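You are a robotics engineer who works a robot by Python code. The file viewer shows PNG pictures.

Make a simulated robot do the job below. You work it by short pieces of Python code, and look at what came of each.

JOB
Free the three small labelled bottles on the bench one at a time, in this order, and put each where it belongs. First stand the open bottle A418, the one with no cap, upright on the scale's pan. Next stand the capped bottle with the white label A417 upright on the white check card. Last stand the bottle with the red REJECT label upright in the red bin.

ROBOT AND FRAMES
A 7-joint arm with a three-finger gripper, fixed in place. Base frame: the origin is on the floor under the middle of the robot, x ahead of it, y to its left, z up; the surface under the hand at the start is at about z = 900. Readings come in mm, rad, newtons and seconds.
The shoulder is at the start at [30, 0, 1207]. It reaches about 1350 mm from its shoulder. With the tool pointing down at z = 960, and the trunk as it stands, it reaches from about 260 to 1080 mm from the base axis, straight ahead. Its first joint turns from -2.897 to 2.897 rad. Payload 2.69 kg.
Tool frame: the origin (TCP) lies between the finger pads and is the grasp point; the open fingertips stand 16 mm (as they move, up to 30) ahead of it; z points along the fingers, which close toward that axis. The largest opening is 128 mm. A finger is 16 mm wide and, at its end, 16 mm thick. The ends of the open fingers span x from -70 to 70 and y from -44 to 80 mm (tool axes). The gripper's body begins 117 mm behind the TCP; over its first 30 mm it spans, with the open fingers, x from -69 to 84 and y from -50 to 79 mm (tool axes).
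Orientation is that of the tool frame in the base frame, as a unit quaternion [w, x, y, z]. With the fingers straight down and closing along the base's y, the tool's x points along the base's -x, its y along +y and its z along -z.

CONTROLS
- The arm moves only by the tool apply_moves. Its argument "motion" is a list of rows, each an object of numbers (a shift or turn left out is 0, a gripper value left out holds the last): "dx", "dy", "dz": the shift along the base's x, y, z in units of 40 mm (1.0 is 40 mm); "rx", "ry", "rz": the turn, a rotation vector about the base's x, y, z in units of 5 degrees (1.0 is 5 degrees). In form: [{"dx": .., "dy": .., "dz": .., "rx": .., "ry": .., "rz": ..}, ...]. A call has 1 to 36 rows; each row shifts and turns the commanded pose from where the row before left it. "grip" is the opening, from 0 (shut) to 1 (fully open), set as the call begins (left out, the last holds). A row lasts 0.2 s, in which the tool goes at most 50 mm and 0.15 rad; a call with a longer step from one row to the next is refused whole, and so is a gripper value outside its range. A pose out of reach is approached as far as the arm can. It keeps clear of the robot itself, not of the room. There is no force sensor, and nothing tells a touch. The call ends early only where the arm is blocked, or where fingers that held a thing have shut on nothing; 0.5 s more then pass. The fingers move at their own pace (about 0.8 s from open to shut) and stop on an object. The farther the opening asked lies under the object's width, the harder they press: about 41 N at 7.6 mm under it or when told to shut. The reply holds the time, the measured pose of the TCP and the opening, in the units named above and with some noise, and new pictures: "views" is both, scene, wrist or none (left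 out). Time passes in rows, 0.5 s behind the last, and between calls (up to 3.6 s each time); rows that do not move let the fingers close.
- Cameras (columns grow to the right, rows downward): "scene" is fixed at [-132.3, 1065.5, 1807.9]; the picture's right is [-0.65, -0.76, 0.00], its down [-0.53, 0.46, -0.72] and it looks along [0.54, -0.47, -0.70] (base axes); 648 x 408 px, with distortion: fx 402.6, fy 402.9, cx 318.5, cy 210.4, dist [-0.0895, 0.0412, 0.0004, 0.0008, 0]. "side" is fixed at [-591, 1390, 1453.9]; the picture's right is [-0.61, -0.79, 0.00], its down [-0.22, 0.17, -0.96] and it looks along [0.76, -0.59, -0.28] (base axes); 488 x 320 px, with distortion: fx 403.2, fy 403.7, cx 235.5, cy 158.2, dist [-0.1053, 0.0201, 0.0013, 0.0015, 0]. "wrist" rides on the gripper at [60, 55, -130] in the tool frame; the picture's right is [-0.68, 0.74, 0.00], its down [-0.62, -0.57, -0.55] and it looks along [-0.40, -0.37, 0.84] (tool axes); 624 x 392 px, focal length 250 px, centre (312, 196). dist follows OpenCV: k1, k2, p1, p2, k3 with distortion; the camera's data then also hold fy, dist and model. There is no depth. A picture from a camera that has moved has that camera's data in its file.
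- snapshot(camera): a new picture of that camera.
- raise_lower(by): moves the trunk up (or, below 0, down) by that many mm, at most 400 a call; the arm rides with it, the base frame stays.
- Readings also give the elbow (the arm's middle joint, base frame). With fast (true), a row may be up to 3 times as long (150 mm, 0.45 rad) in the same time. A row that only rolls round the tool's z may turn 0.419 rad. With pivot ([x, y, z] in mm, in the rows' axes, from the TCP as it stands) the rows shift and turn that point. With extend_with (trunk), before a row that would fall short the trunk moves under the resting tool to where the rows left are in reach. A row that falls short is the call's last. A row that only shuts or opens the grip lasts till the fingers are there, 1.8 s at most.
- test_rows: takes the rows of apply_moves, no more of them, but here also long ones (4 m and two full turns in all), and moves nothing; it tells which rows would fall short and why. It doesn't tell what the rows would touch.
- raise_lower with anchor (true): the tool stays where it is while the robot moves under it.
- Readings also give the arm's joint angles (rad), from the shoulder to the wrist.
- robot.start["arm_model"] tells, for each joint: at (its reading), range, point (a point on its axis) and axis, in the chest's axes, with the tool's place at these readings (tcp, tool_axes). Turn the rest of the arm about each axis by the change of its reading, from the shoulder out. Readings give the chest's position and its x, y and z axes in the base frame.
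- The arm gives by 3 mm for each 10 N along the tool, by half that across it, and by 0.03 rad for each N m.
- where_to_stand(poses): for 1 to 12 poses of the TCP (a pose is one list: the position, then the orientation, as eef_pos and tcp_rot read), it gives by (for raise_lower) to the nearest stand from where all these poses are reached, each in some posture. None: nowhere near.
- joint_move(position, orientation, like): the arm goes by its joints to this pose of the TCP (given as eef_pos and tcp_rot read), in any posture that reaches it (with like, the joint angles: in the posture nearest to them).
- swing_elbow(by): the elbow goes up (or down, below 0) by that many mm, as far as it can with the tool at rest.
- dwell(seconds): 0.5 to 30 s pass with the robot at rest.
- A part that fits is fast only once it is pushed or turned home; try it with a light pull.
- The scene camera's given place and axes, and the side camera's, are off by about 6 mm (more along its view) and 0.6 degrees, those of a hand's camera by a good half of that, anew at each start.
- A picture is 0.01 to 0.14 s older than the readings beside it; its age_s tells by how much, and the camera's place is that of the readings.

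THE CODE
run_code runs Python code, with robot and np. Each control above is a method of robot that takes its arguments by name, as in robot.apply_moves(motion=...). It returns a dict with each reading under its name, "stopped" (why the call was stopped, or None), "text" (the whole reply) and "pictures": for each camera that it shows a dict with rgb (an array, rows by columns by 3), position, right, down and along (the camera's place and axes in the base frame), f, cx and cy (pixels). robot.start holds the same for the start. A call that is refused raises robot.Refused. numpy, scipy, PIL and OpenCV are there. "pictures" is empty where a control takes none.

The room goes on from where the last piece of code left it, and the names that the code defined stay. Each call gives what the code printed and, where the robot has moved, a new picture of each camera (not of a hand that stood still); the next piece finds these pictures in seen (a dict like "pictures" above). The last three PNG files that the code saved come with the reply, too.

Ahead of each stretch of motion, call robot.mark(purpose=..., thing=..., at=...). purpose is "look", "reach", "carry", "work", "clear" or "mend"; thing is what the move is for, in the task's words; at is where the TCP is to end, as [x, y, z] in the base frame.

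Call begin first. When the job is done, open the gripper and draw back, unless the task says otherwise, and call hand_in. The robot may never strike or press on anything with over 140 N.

Request:
begin()

```text
The code runs in /workdir/runs/start0.
clock: 0.0
eef_pos: [506.4, 277.1, 1285.5]
tcp_rot: [0.0, 0.0, 1.0, 0.0]
opening: 128.2
joint angles: [-0.527, -0.197, 0.485, 1.696, 0.0, 1.157, 0.527]
elbow: [88.1, 34.0, 1729.2]
trunk travel left (down, up): [-154.0, 196.0]
chest position: [-0.3, -0.9, 1207.0]
chest axes: [[1.0, -0.0002, -0.0001], [0.0002, 1.0, -0.0001], [0.0001, 0.0001, 1.0]]
at 0 s; pictures: scene, wrist, side
```

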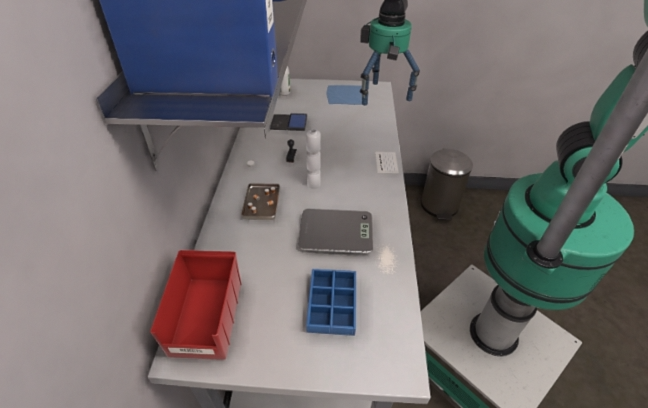

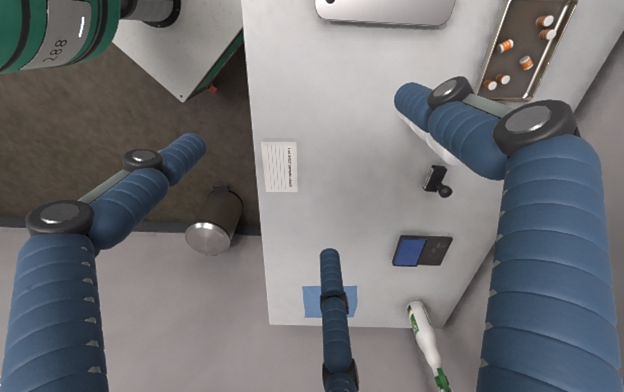

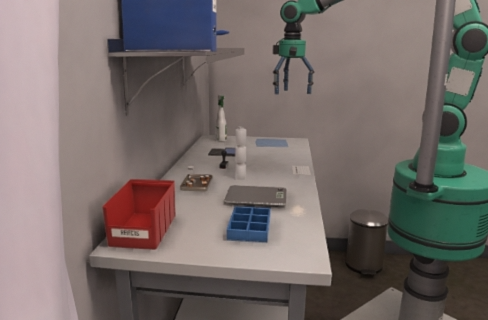

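```python
from PIL import Image
import cv2, json
S=robot.start
print(S.keys())
print(S['arm_model'])
for k,p in S['pictures'].items():
    print(k,{a:b for a,b in p.items() if a!='rgb'})
def crop(p,box,sc,name):
    im=Image.fromarray(np.asarray(p['rgb']).astype(np.uint8)).crop(box)
    im=im.resize((im.width*sc,im.height*sc),Image.BICUBIC); im.save(name)
crop(S['pictures']['scene'],(270,110,350,200),10,'a.png')
crop(S['pictures']['side'],(205,115,275,190),12,'b.png')
crop(S['pictures']['wrist'],(360,60,520,220),6,'c.png')
```

```text
dict_keys(['stopped', 'text', 'clock', 'eef_pos', 'tcp_rot', 'opening', 'joint angles', 'elbow', 'trunk travel left (down, up)', 'chest position', 'chest axes', 'pictures', 'arm_model'])
{'at': [-0.52709, -0.19757, 0.4852, 1.69681, 0.0, 1.15715, 0.52726], 'range': [[-2.86234, 2.86234], [-1.46608, 2.05949], [-0.45379, 1.65806], [0.03491, 2.56563], [-2.86234, 2.86234], [-2.00713, 2.00713], [-3.00197, 3.00197]], 'point': [[29.9, -0.1, -177.7], [29.9, -0.1, 0.3], [-16.8, -27.3, 270.5], [88.0, 33.7, 522.0], [232.5, 117.8, 497.8], [506.4, 277.2, 358.8], [506.4, 277.2, 288.8]], 'axis': [[0.0001, 0.0001, -1.0], [-0.503, 0.8643, 0.0], [-0.503, 0.8643, 0.0], [-0.503, 0.8643, 0.0], [0.7914, 0.4606, -0.4018], [-0.503, 0.8643, 0.0], [0.0002, 0.0001, -1.0]], 'slides': [False, False, False, False, False, False, False], 'tcp': [506.4, 277.2, 78.8], 'tool_axes': [[-1.0, 0.0002, -0.0002], [0.0002, 1.0, 0.0001], [0.0002, 0.0001, -1.0]]}
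scene {'position': array([-132.3, 1065.5, 1807.9]), 'right': array([-0.6545, -0.7561,  0.    ]), 'down': array([-0.5271,  0.4562, -0.717 ]), 'along': array([ 0.5421, -0.4692, -0.6971]), 'f': 402.6, 'cx': 318.5, 'cy': 210.4, 'fy': 402.9, 'dist': array([-0.0895,  0.0412,  0.0004,  0.0008,  0.    ]), 'model': 'radial', 'age_s': 0.101}
wrist {'position': array([ 448.3,  332. , 1414. ]), 'right': array([6.768e-01, 7.362e-01, 5.000e-04]), 'down': array([ 0.615 , -0.5657,  0.5492]), 'along': array([ 0.4046, -0.3714, -0.8357]), 'f': 249.9, 'cx': 312.0, 'cy': 196.0, 'age_s': 0.044}
side {'position': array([-591. , 1390. , 1453.9]), 'right': array([-0.6093, -0.7929,  0.    ]), 'down': array([-0.2202,  0.1692, -0.9607]), 'along': array([ 0.7617, -0.5853, -0.2777]), 'f': 403.2, 'cx': 235.5, 'cy': 158.2, 'fy': 403.7, 'dist': array([-0.1053,  0.0201,  0.0013,  0.0015,  0.    ]), 'model': 'radial', 'age_s': 0.049}
at 0 s; pictures: a.png, b.png, c.png
```

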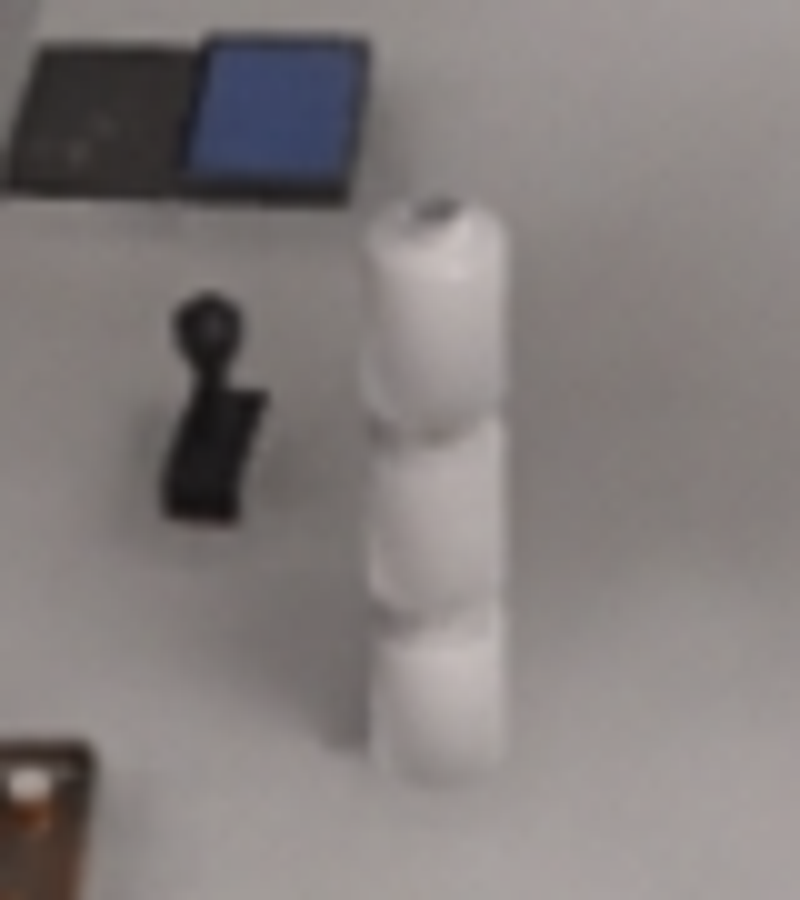

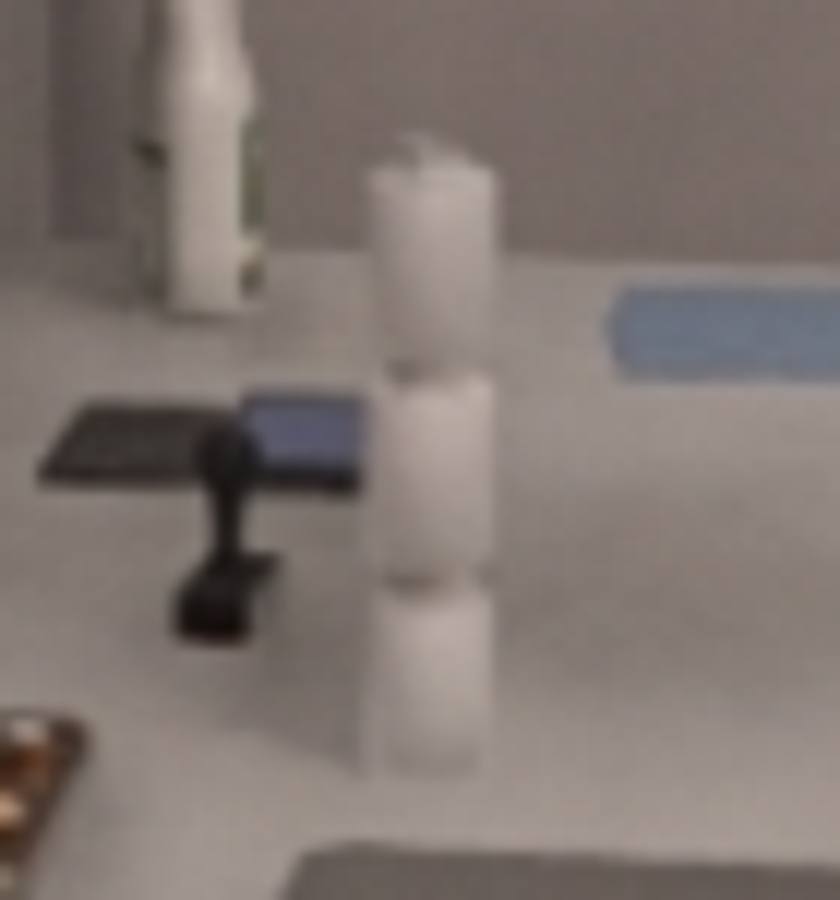

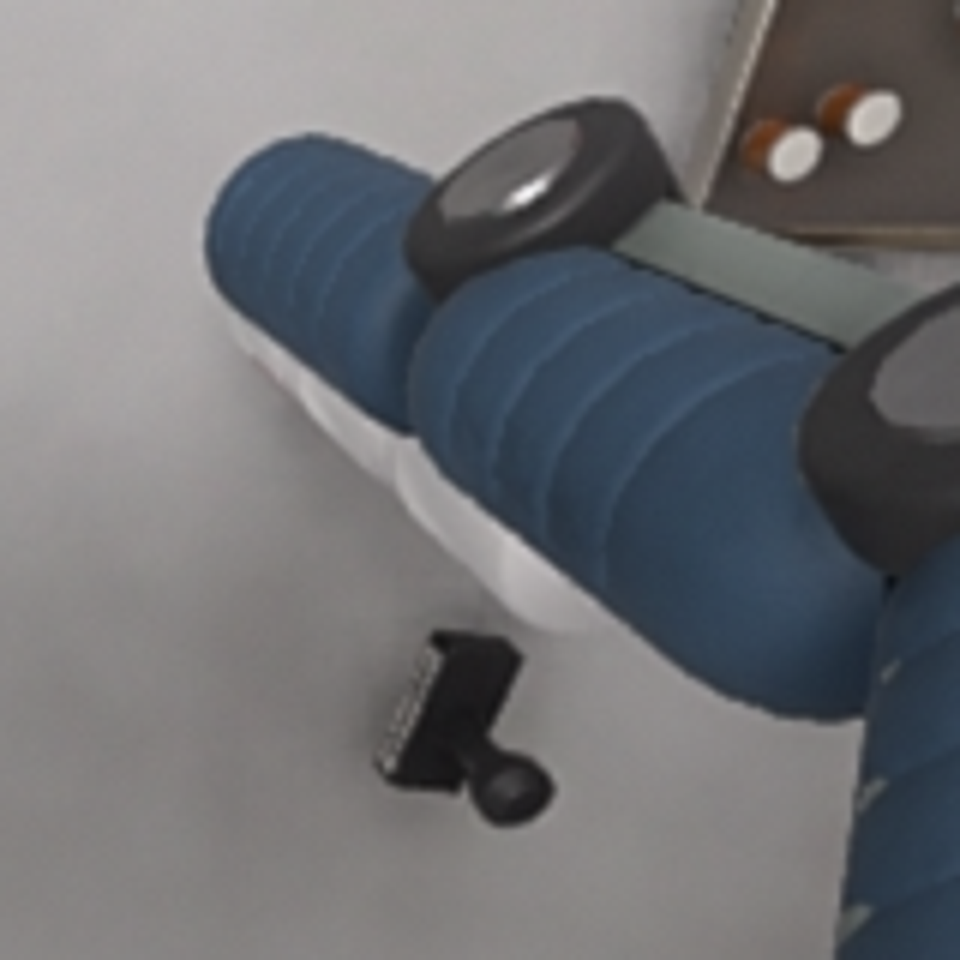

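```python
def avg(cam,n=8):
    ps=[robot.snapshot(camera=cam)['pictures'][cam] for _ in range(n)]
    p=dict(ps[-1]); p['rgb']=np.mean([np.asarray(q['rgb'],float) for q in ps],0)
    for k in ('position','right','down','along'): p[k]=np.mean([q[k] for q in ps],0)
    return p
P0={c:avg(c) for c in ('scene','side','wrist')}
def Kd(p):
    K=np.array([[p['f'],0,p['cx']],[0,p.get('fy',p['f']),p['cy']],[0,0,1.]])
    return K,np.array(p.get('dist',np.zeros(5)),float)
def ray(p,u,v):
    K,d=Kd(p)
    x,y=cv2.undistortPoints(np.array([[[u,v]]],float),K,d)[0,0]
    r=x*p['right']+y*p['down']+p['along']
    return np.array(p['position'],float),r/np.linalg.norm(r)
def onz(p,u,v,z):
    o,r=ray(p,u,v); return o+r*(z-o[2])/r[2]
def proj(p,X):
    X=np.atleast_2d(np.array(X,float))-p['position']
    R=np.array([p['right'],p['down'],p['along']])
    K,d=Kd(p)
    return cv2.projectPoints((X@R.T).reshape(-1,1,3),np.zeros(3),np.zeros(3),K,d)[0].reshape(-1,2)
def tri(*obs):
    A=np.zeros((3,3));b=np.zeros(3);rs=[]
    for p,u,v in obs:
        o,r=ray(p,u,v);M=np.eye(3)-np.outer(r,r);A+=M;b+=M@o;rs.append((o,M))
    X=np.linalg.solve(A,b)
    return X,[round(float(np.linalg.norm(M@(X-o))),1) for o,M in rs]
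def crop(p,box,sc,name,gain=None):
    a=np.asarray(p['rgb'],float)[box[1]:box[3],box[0]:box[2]]
    if gain: 
        lo,hi=np.percentile(a,[0.5,99.9]) if gain is True else gain
        a=(a-lo)/(hi-lo)*255
    a=cv2.resize(a,None,fx=sc,fy=sc,interpolation=cv2.INTER_CUBIC)
    Image.fromarray(np.clip(a,0,255).astype(np.uint8)).save(name)
crop(P0['scene'],(130,60,450,408),4,'a.png')
crop(P0['side'],(80,80,340,290),5,'b.png')
crop(P0['wrist'],(230,0,624,392),3,'c.png')
```

```text
at 0 s; pictures: a.png, b.png, c.png
```

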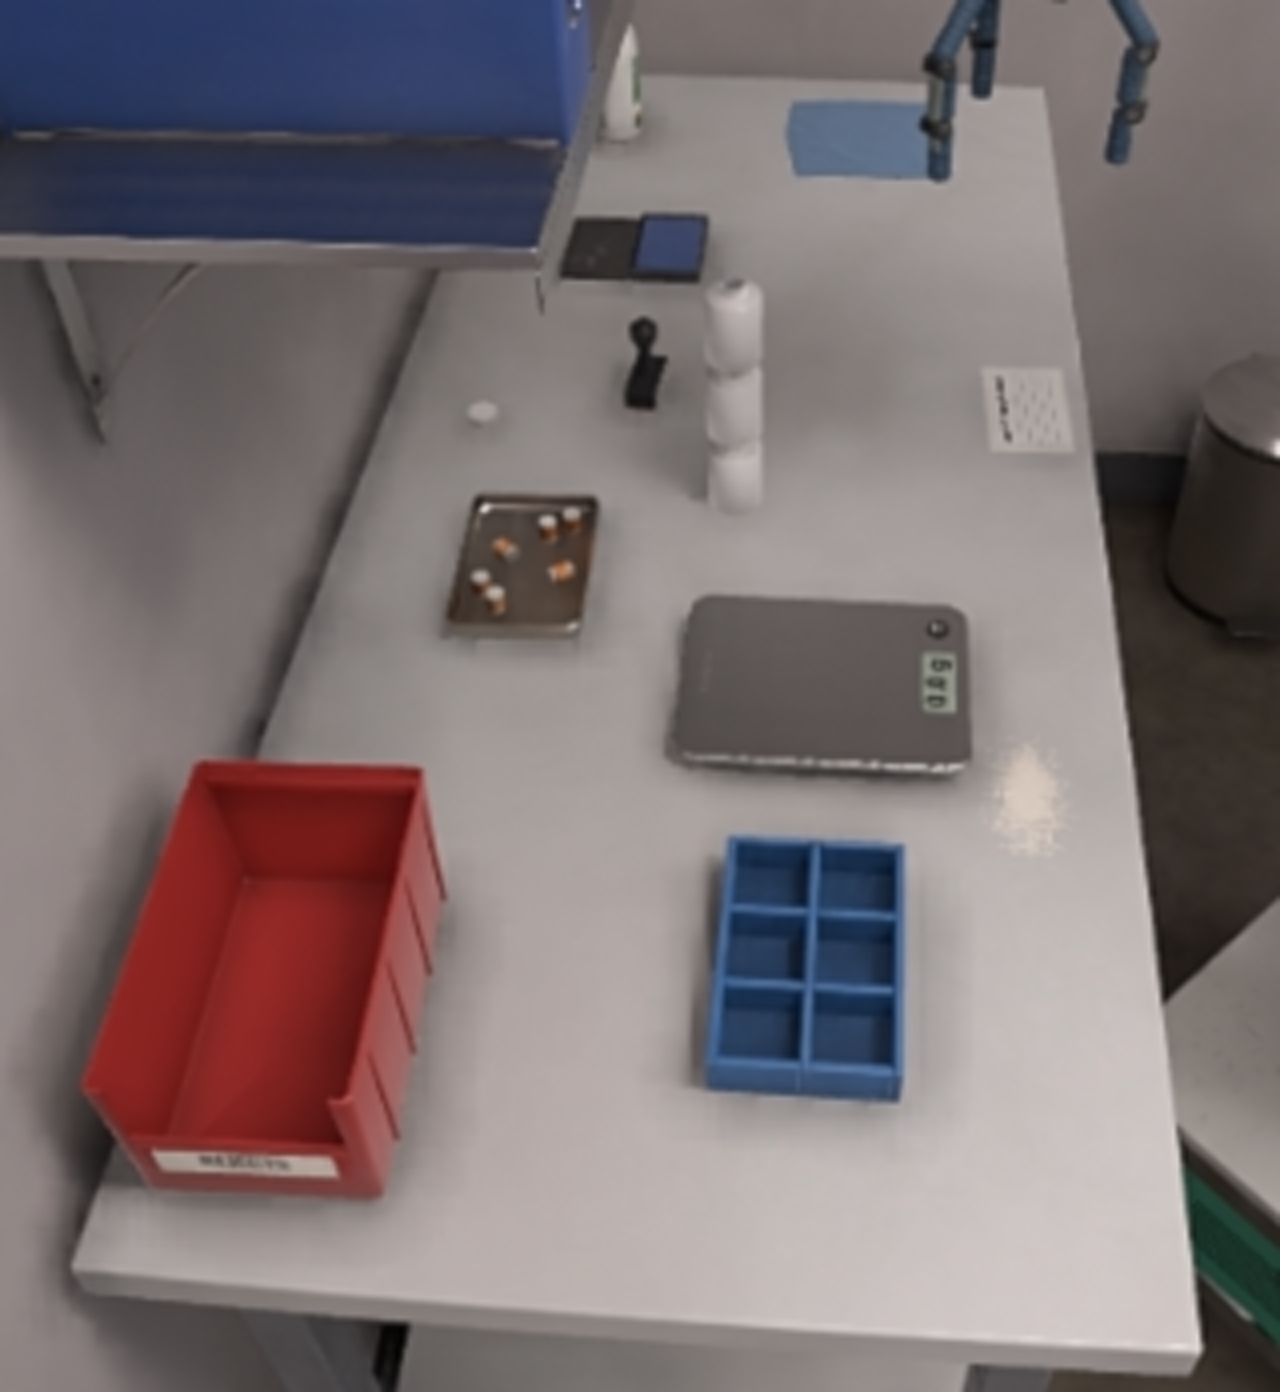

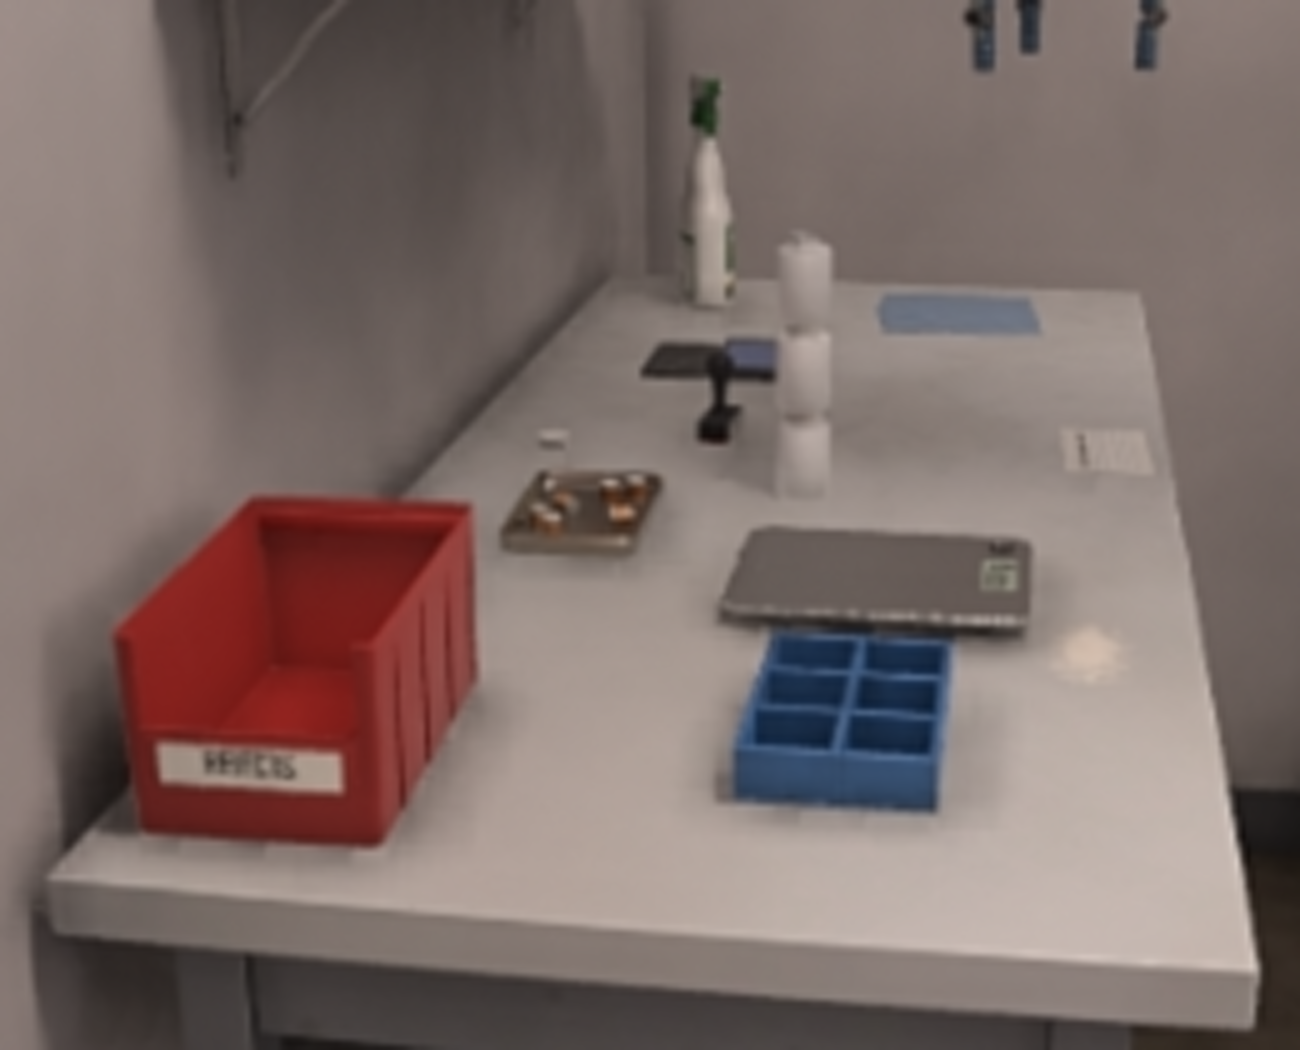

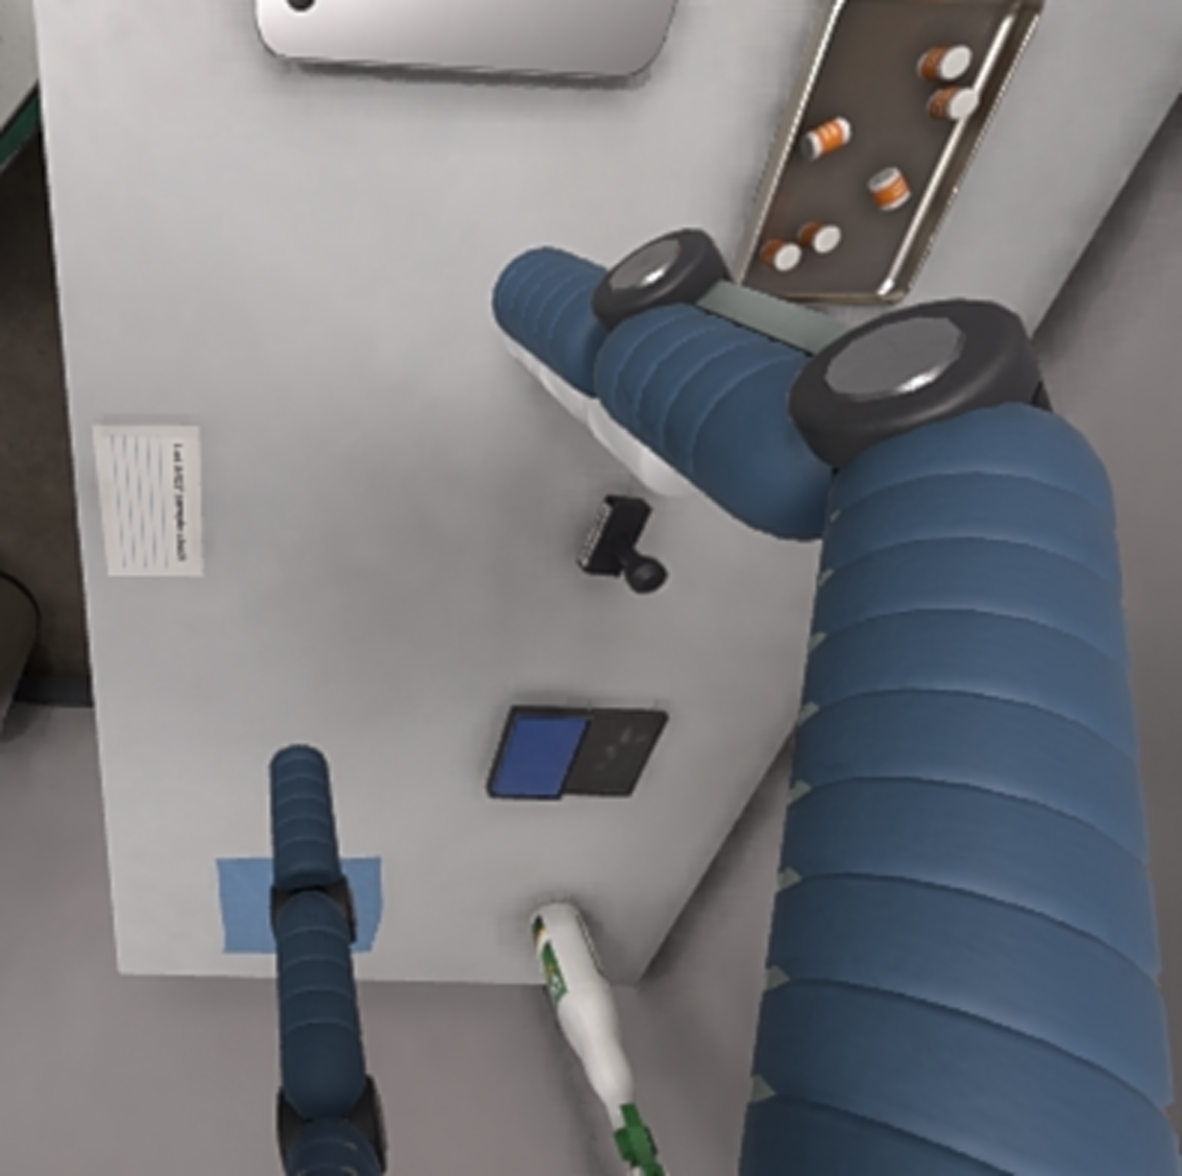

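```python
np.set_printoptions(precision=1,suppress=True)
sc=lambda X,Y:(P0['scene'],130+X/4,60+Y/4)
sd=lambda X,Y:(P0['side'],80+X/5,80+Y/5)
wr=lambda X,Y:(P0['wrist'],230+X/3,Y/3)
L={
'card_far_in':[sc(980,368),sd(1060,428),wr(204,575)],
'card_far_out':[sc(1060,369),sd(1144,430),wr(108,576)],
'card_near_out':[sc(1075,452),sd(1155,474),wr(94,426)],
'card_near_in':[sc(991,451),sd(1065,472),wr(200,426)],
'bench_far_out':[sc(1045,88),sd(1141,292),wr(119,973)],
'bench_near_out':[sc(1201,1352),sd(1258,972)],
'bench_near_in':[sc(73,1266),sd(48,880)],
'cloth_near_in':[sc(793,175),sd(882,332),wr(381,857)],
'cloth_far_in':[sc(792,101),sd(882,294),wr(372,952)],
'stamp_knob':[sc(643,331),sd(720,362),wr(646,574)],
'pad_near_in':[sc(560,277),sd(642,376),wr(668,711)],
'vial1':[sc(571,514),sd(636,481),wr(786,257)],
'vial2':[sc(547,522),sd(609,485),wr(825,238)],
'button':[sc(937,628),sd(1002,547),wr(300,-3)],
'tower_top':[sc(735,285),sd(803,235)],
'bin_far_in':[sc(197,763),sd(250,497)],
'bin_far_out':[sc(423,767),sd(473,504)],
'bin_near_in':[sc(84,1088),sd(116,634)],
'bin_near_out':[sc(350,1100),sd(372,645)],
'bin_bot_out':[sc(382,1197),sd(385,845)],
'bin_bot_in':[sc(155,1188),sd(143,830)],
'f1':[sc(938,178),sd(984,70)],
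'f2':[sc(982,96),sd(1029,52)],
'f3':[sc(1117,161),sd(1146,69)],
}
for k,v in L.items():
    print(k,*tri(*v),[onz(*o,900)[:2] for o in v])
```

```text
card_far_in [667.3  88.9 902.6] [3.7, 2.9, 3.5] [array([674.3,  82.2]), array([669.7,  89.3]), array([664.8,  87. ])]
card_far_out [615.5  31.8 903. ] [4.1, 2.8, 3.8] [array([623.3,  25. ]), array([617.4,  31.7]), array([612.7,  29. ])]
card_near_out [523.3 118.6 903. ] [4.7, 3.5, 2.9] [array([530.7, 110.4]), array([523.1, 120.4]), array([520.7, 117.4])]
card_near_in [575.  174.5 902.2] [4.3, 4.1, 3.2] [array([581.1, 166.9]), array([575. , 178.6]), array([572.3, 173.5])]
bench_far_out [1024.5 -410.3  892.8] [4.3, 2.2, 4.4] [array([1022.3, -404.6]), array([1001.5, -382. ]), array([1010.6, -398.2])]
bench_near_out [-38.2 656.3 892.9] [2.1, 2.1] [array([-40.3, 657.8]), array([-44.3, 667.7])]
bench_near_in [ 419.8 1116.3  894.4] [2.4, 2.4] [array([ 415.1, 1113.8]), array([ 411.9, 1120.8])]
cloth_near_in [1064.6  -30.3  893.3] [4.8, 1.0, 4.6] [array([1063.6,  -27.3]), array([1043.5,  -11. ]), array([1049.7,  -23.6])]
cloth_far_in [1201.3 -148.2  893.6] [3.5, 2.1, 3.4] [array([1197.1, -145.4]), array([1181.2, -128.2]), array([1186.3, -139.9])]
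stamp_knob [848.4 349.  968.8] [2.6, 1.1, 2.3] [array([932.9, 287.7]), array([1050.9,  203.9]), array([906.7, 351.4])]
pad_near_in [1059.8  296.4  900.8] [3.0, 2.1, 1.5] [array([1065.5,  292.4]), array([1055.7,  298.3]), array([1059.6,  297.6])]
vial1 [733.8 518.6 921.1] [3.0, 1.9, 1.6] [array([758. , 502.6]), array([782.1, 488. ]), array([744.2, 526.9])]
vial2 [739.5 540.3 920.6] [3.4, 2.6, 1.7] [array([763.1, 524.3]), array([787.3, 512.2]), array([749.7, 549.2])]
button [438.8 382.4 920.2] [3.4, 2.9, 2.9] [array([455.6, 364. ]), array([473.8, 350.6]), array([435.6, 383.7])]
tower_top [ 679.8  384.7 1118.5] [2.0, 2.0] [array([935.8, 166.7]), array([1508.8, -267. ])]
bin_far_in [ 601.8  906.3 1022.7] [2.8, 2.8] [array([714.4, 878.8]), array([945., 771.])]
bin_far_out [ 503.4  795.8 1022.2] [1.6, 1.6] [array([601.2, 752.3]), array([814.9, 628.9])]
bin_near_in [ 430.9 1060.9 1023.1] [1.3, 1.3] [array([ 518.3, 1058.9]), array([724.6, 968. ])]
bin_near_out [ 331.4  953.5 1023.4] [2.2, 2.2] [array([402.9, 933.7]), array([598.2, 830.5])]
bin_bot_out [335.5 953.4 901.2] [0.9, 0.9] [array([335.6, 952.4]), array([338.2, 953.1])]
bin_bot_in [ 428.1 1057.   902.9] [2.8, 2.8] [array([ 428.3, 1054.6]), array([ 435.9, 1057.3])]
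f1 [ 514.9  344.  1266.8] [0.7, 0.7] [array([ 953. , -146.2]), array([ 2681.4, -1702.2])]
f2 [ 576.5  236.  1267.3] [1.1, 1.1] [array([1057.5, -329.6]), array([ 2872.9, -2029. ])]
f3 [ 453.3  232.8 1265.9] [1.0, 1.0] [array([ 848. , -331.1]), array([ 2483.1, -2012.4])]
at 0 s; pictures: none, as the robot has not moved
```

```python
crop(P0['scene'],(80,0,440,200),4,'a.png')
crop(P0['side'],(90,0,360,130),5,'b.png')
crop(P0['side'],(244,0,488,320),4,'c.png')
```

```text
at 0 s; pictures: a.png, b.png, c.png
```

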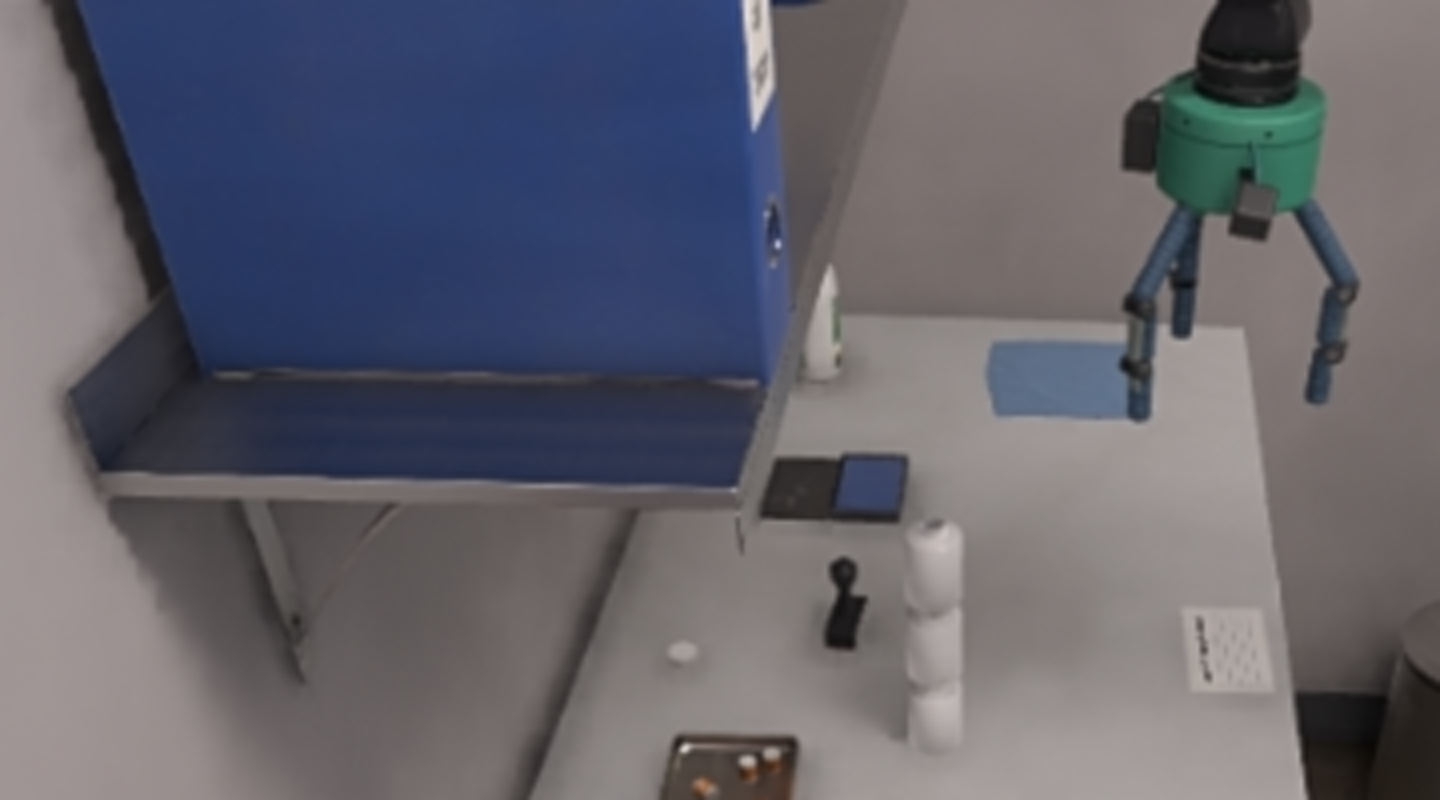

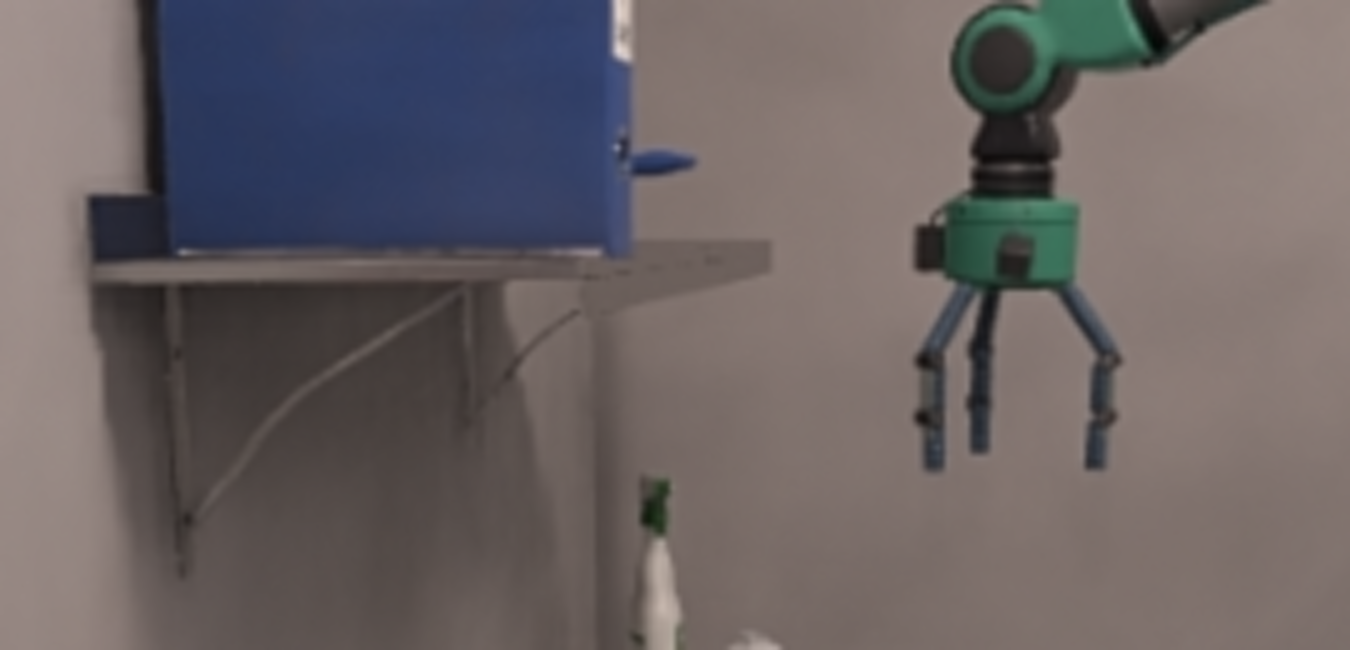

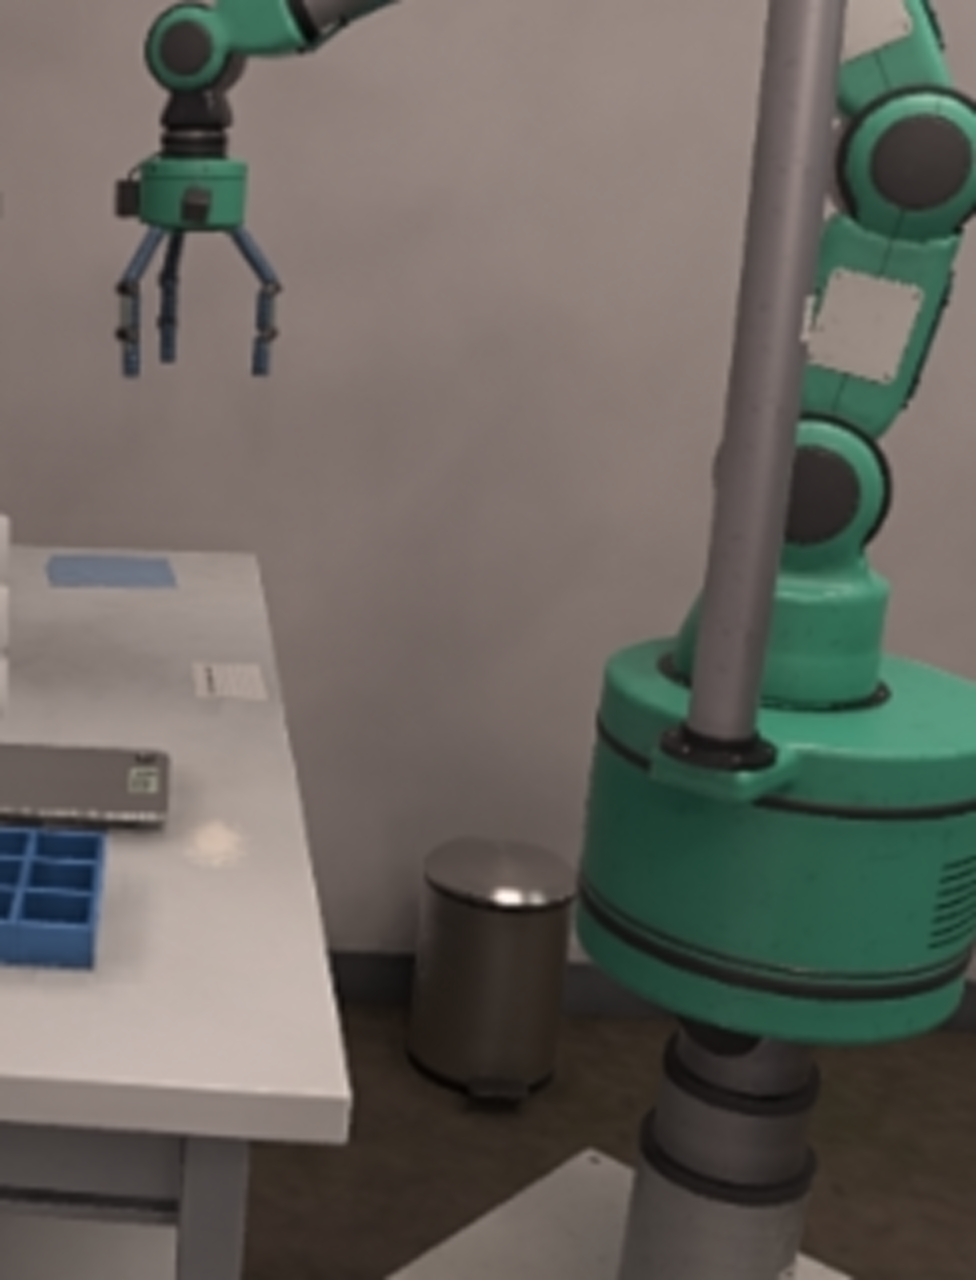

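```python
from scipy.optimize import least_squares
from scipy.spatial.transform import Rotation as Rot
sc2=lambda X,Y:(P0['scene'],80+X/4,Y/4)
sd2=lambda X,Y:(P0['side'],90+X/5,Y/5)
L.update({'shelf_front_top':[sc2(740,489),sd2(582,259)],'shelf_back_top':[sc2(102,471),sd2(93,262)],'shelf_lip_top':[sc2(70,394),sd2(89,197)],'bracket_bot':[sc2(303,680),sd2(183,577)],'bracket_j':[sc2(297,624),sd2(187,520)],'binder':[sc2(764,383),sd2(605,252)]})
names=['scene','side','wrist']
def cname(p): return [n for n in names if P0[n] is p][0]
def adj(p,d):
    q=dict(p);R=Rot.from_rotvec(d[3:]).as_matrix()
    q['position']=p['position']+d[:3]
    for k in ('right','down','along'): q[k]=R@p[k]
    return q
keys=list(L); X0=np.array([tri(*L[k])[0] for k in keys])
tcp0=np.array(S['eef_pos'])
known={'f1':tcp0+[0,72,-16],'f2':tcp0+[62.3,-36,-16],'f3':tcp0+[-62.3,-36,-16]}
flat=[k for k in keys if k.startswith(('card','bench','cloth','bin_bot'))]
def res(x):
    C={n:adj(P0[n],x[6*i:6*i+6]) for i,n in enumerate(names)}
    zb=x[18];X=x[19:].reshape(-1,3);r=[]
    for i,n in enumerate(names):
        s=0.55 if n=='wrist' else 1
        r+=list(x[6*i:6*i+3]/(5*s))+list(x[6*i+3:6*i+6]/(0.008*s))
    for k,Xk in zip(keys,X):
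        for p,u,v in L[k]: r+=list((proj(C[cname(p)],Xk)[0]-[u,v])/0.5)
        if k in known: r+=list((Xk-known[k])/2)
        if k in flat: r.append((Xk[2]-zb)/0.7)
    r.append((zb-900)/10)
    return np.array(r)
sol=least_squares(res,np.r_[np.zeros(18),900,X0.ravel()],loss='soft_l1',x_scale='jac')
x=sol.x;print(x[:18].reshape(3,6)*[1,1,1,57.3,57.3,57.3],x[18],sol.cost)
D={n:x[6*i:6*i+6] for i,n in enumerate(names)}
C0={n:adj(P0[n],D[n]) for n in names}
W=dict(zip(keys,x[19:].reshape(-1,3)))
e=W['bench_near_out']-W['bench_far_out'];e[2]=0;e/=np.linalg.norm(e);nrm=np.array([e[1],-e[0],0]);print(e,nrm,np.degrees(np.arctan2(nrm[1],nrm[0])))
for k in keys: print(k,W[k],' n,e:',round(W[k]@nrm),round(W[k]@e))
```

```text
[[ 0.2  1.5  1.6  0.2  0.1 -0.2]
 [-0.7 -1.5 -0.2 -0.1 -0.  -0. ]
 [ 2.   0.1 -1.1 -0.   0.   0. ]] 902.5918484209085 12.051537930147683
[-0.7  0.7  0. ] [0.7 0.7 0. ] 44.86937600109488
card_far_in [665.2  88.6 902.7]  n,e: 534 -406
card_far_out [613.7  31.1 902.7]  n,e: 457 -411
card_near_out [521.9 118.3 902.7]  n,e: 453 -284
card_near_in [573.1 174.3 902.6]  n,e: 529 -281
bench_far_out [1008.  -393.5  902.5]  n,e: 437 -990
bench_near_out [-43.4 662.7 902.3]  n,e: 437 500
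bench_near_in [ 412.9 1116.3  902.4]  n,e: 1080 500
cloth_near_in [1048.3  -20.7  902.5]  n,e: 728 -754
cloth_far_in [1182.7 -136.5  902.6]  n,e: 742 -931
stamp_knob [844.6 348.8 970.3]  n,e: 845 -349
pad_near_in [1053.   297.9  904.8]  n,e: 956 -532
vial1 [732.  517.7 922.2]  n,e: 884 -150
vial2 [737.6 539.2 921.7]  n,e: 903 -138
button [437.8 381.5 920. ]  n,e: 579 -39
tower_top [ 668.3  390.5 1123.4]  n,e: 749 -195
bin_far_in [ 595.5  906.5 1026.3]  n,e: 1062 222
bin_far_out [ 497.2  797.3 1026.2]  n,e: 915 214
bin_near_in [ 427.  1061.1 1026.3]  n,e: 1051 451
bin_near_out [ 327.3  954.2 1026.7]  n,e: 905 445
bin_bot_out [332.7 954.1 902.8]  n,e: 909 441
bin_bot_in [ 426.4 1056.7  902.8]  n,e: 1048 448
f1 [ 506.4  349.3 1269.6]  n,e: 605 -110
f2 [ 568.2  241.1 1269.6]  n,e: 573 -230
f3 [ 443.8  240.8 1269.5]  n,e: 484 -142
shelf_front_top [ 388.4  738.2 1430.1]  n,e: 796 249
shelf_back_top [ 598.8  947.  1430.7]  n,e: 1092 249
shelf_lip_top [ 601.4  946.7 1468.6]  n,e: 1094 247
bracket_bot [ 676.2  873.  1222.8]  n,e: 1095 142
bracket_j [ 676.7  866.  1260.1]  n,e: 1091 136
binder [ 454.9  676.7 1432.5]  n,e: 800 159
at 0 s; pictures: none, as the robot has not moved
```

```python
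for n in ('scene','side'):
    C0[n]['rgb']=avg(n,20)['rgb']
crop(C0['scene'],(294,122,334,194),16,'a.png',(90,220))
crop(C0['side'],(221,118,261,190),16,'b.png',(90,220))
A=np.hstack([np.array(Image.open('a.png')),np.array(Image.open('b.png'))]);Image.fromarray(A).save('a.png')
crop(C0['side'],(190,0,330,70),10,'b.png',(40,150))
crop(C0['scene'],(240,90,300,150),14,'c.png',(40,190))
```

```text
at 0 s; pictures: a.png, b.png, c.png
```

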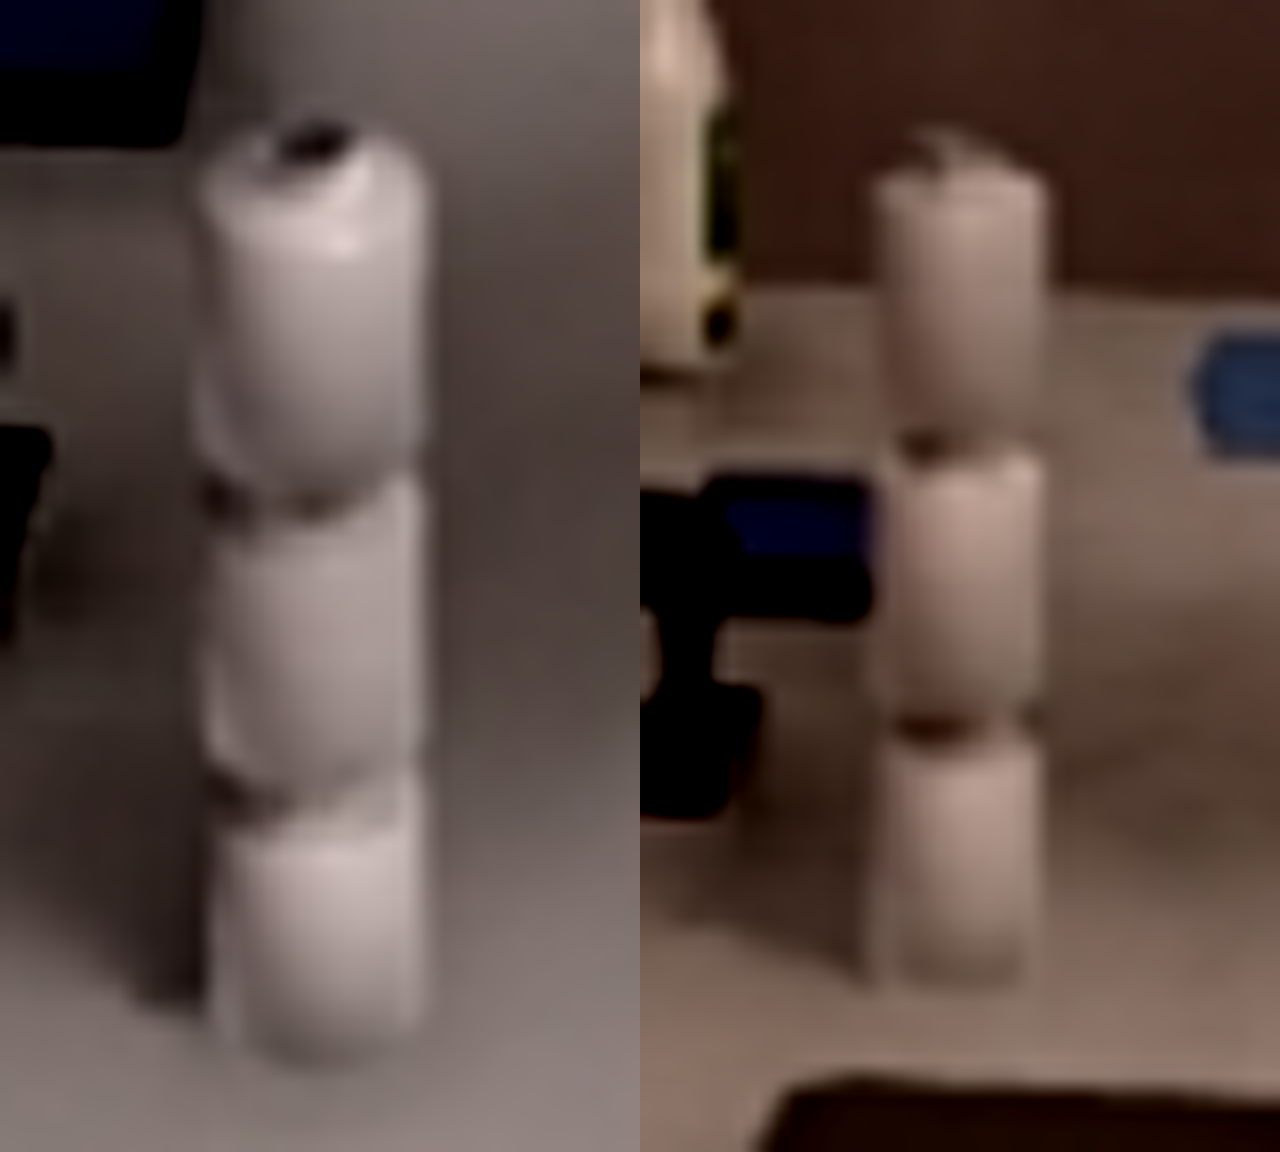

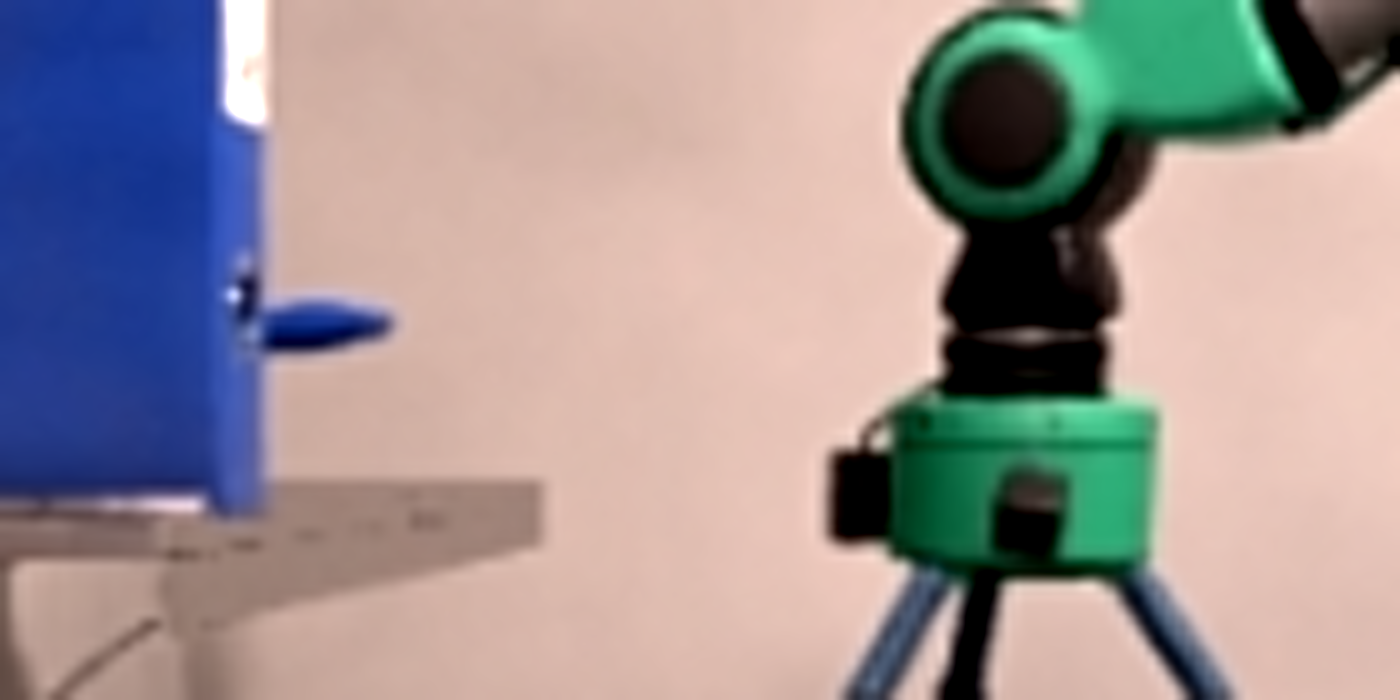

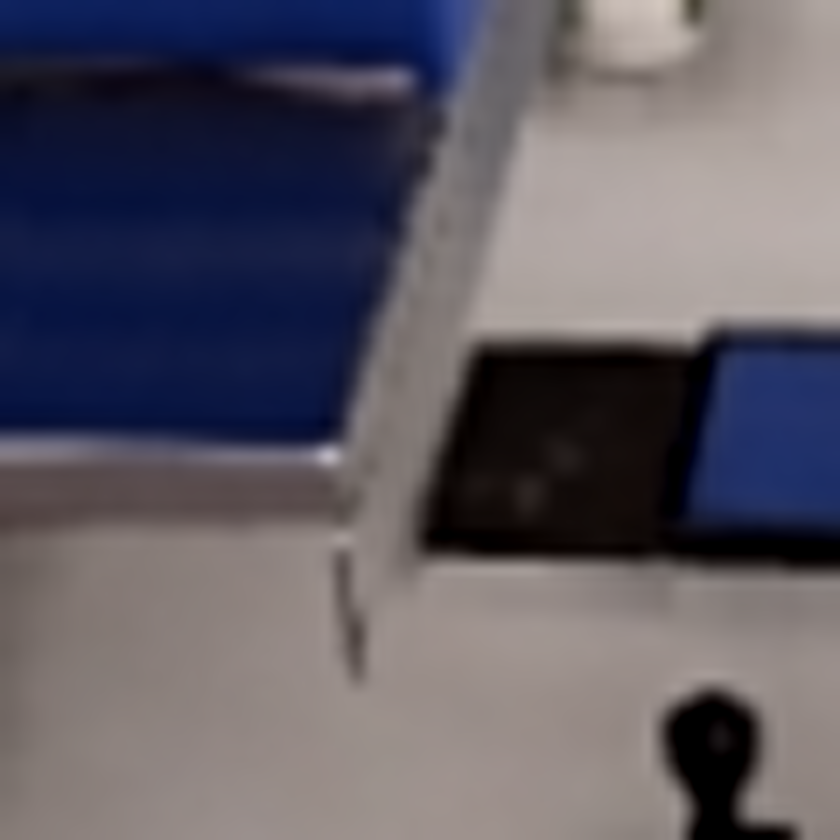

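```python
def onn(p,u,v,n0):
    o,r=ray(p,u,v); X=o+r*(n0-o@nrm)/(r@nrm); return np.array([X@nrm,X@e,X[2]])
def one(p,u,v,e0):
    o,r=ray(p,u,v); X=o+r*(e0-o@e)/(r@e); return np.array([X@nrm,X@e,X[2]])
ne=lambda X:np.array([X@nrm,X@e,X[2]])
xyz=lambda n_,e_,z:n_*nrm+e_*e+np.array([0,0,z])
sC,dC=C0['scene'],C0['side']
print('lip near',one(sC,240+358/14,90+685/14,249),one(dC,190+168/10,63.5,249))
print('far top/bot',onn(dC,190+54.2,48.0,796),onn(dC,190+54.2,54.3,796))
print('blue tip',[one(dC,229.5,32.2,q) for q in (0,-100,-200,-300)])
print('wrist',[one(dC,190+a/10,b/10,-161+55) for a,b in ((902,115),(1005,118),(1010,8),(1005,228))], ne(tcp0))
# tower
print('bottom front',onz(sC,294+320/16,122+1072/16,902.6),onz(dC,221+(955-640)/16,118+992/16,902.6))
top=tri((sC,294+315/16,122+148/16),(dC,221+(962-640)/16,118+148/16));print(top)
def overlay(p,box,s,name,curves,gain=None):
    crop(p,box,s,name,gain);im=np.array(Image.open(name))
    for c in curves:
        q=(proj(p,c)-box[:2])*s
        for a in q: 
            if np.all(np.abs(a)<1e4): cv2.circle(im,(int(a[0]),int(a[1])),1,(0,255,0),-1)
    Image.fromarray(im).save(name);return im
def circ(c,r,z,n=60):
    t=np.linspace(0,2*np.pi,n);return np.c_[c[0]+r*np.cos(t),c[1]+r*np.sin(t),np.full(n,z)]
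T=np.array([676,384.]);r=21.5
cs=[circ(T,r,z) for z in (905,963,979,1037,1053,1111)]+[circ(T,11,1121)]
A=np.hstack([overlay(sC,(294,122,334,194),16,'a.png',cs,(90,220)),overlay(dC,(221,118,261,190),16,'a.png',cs,(90,220))]);Image.fromarray(A).save('a.png')
_=overlay(C0['wrist'],(380,80,490,190),8,'b.png',cs)
```

```text
lip near [ 798.2  249.  1395. ] [ 795.7  249.  1397.4]
far top/bot [ 796.  -715.8 1429.9] [ 796.  -717.7 1398.1]
blue tip [array([ 766.7,   -0. , 1490.4]), array([ 781.5, -100. , 1493. ]), array([ 796.2, -200. , 1495.6]), array([ 811. , -300. , 1498.2])]
wrist [array([ 600.2, -106. , 1565. ]), array([ 563.8, -106. , 1563.9]), array([ 563.1, -106. , 1601.5]), array([ 562.6, -106. , 1526. ])] [ 554.4 -160.9 1285.5]
bottom front [656.  401.6 902.6] [653.7 402.1 902.6]
(array([ 670. ,  388.4, 1121.7]), [0.1, 0.1])
at 0 s; pictures: a.png, b.png
```

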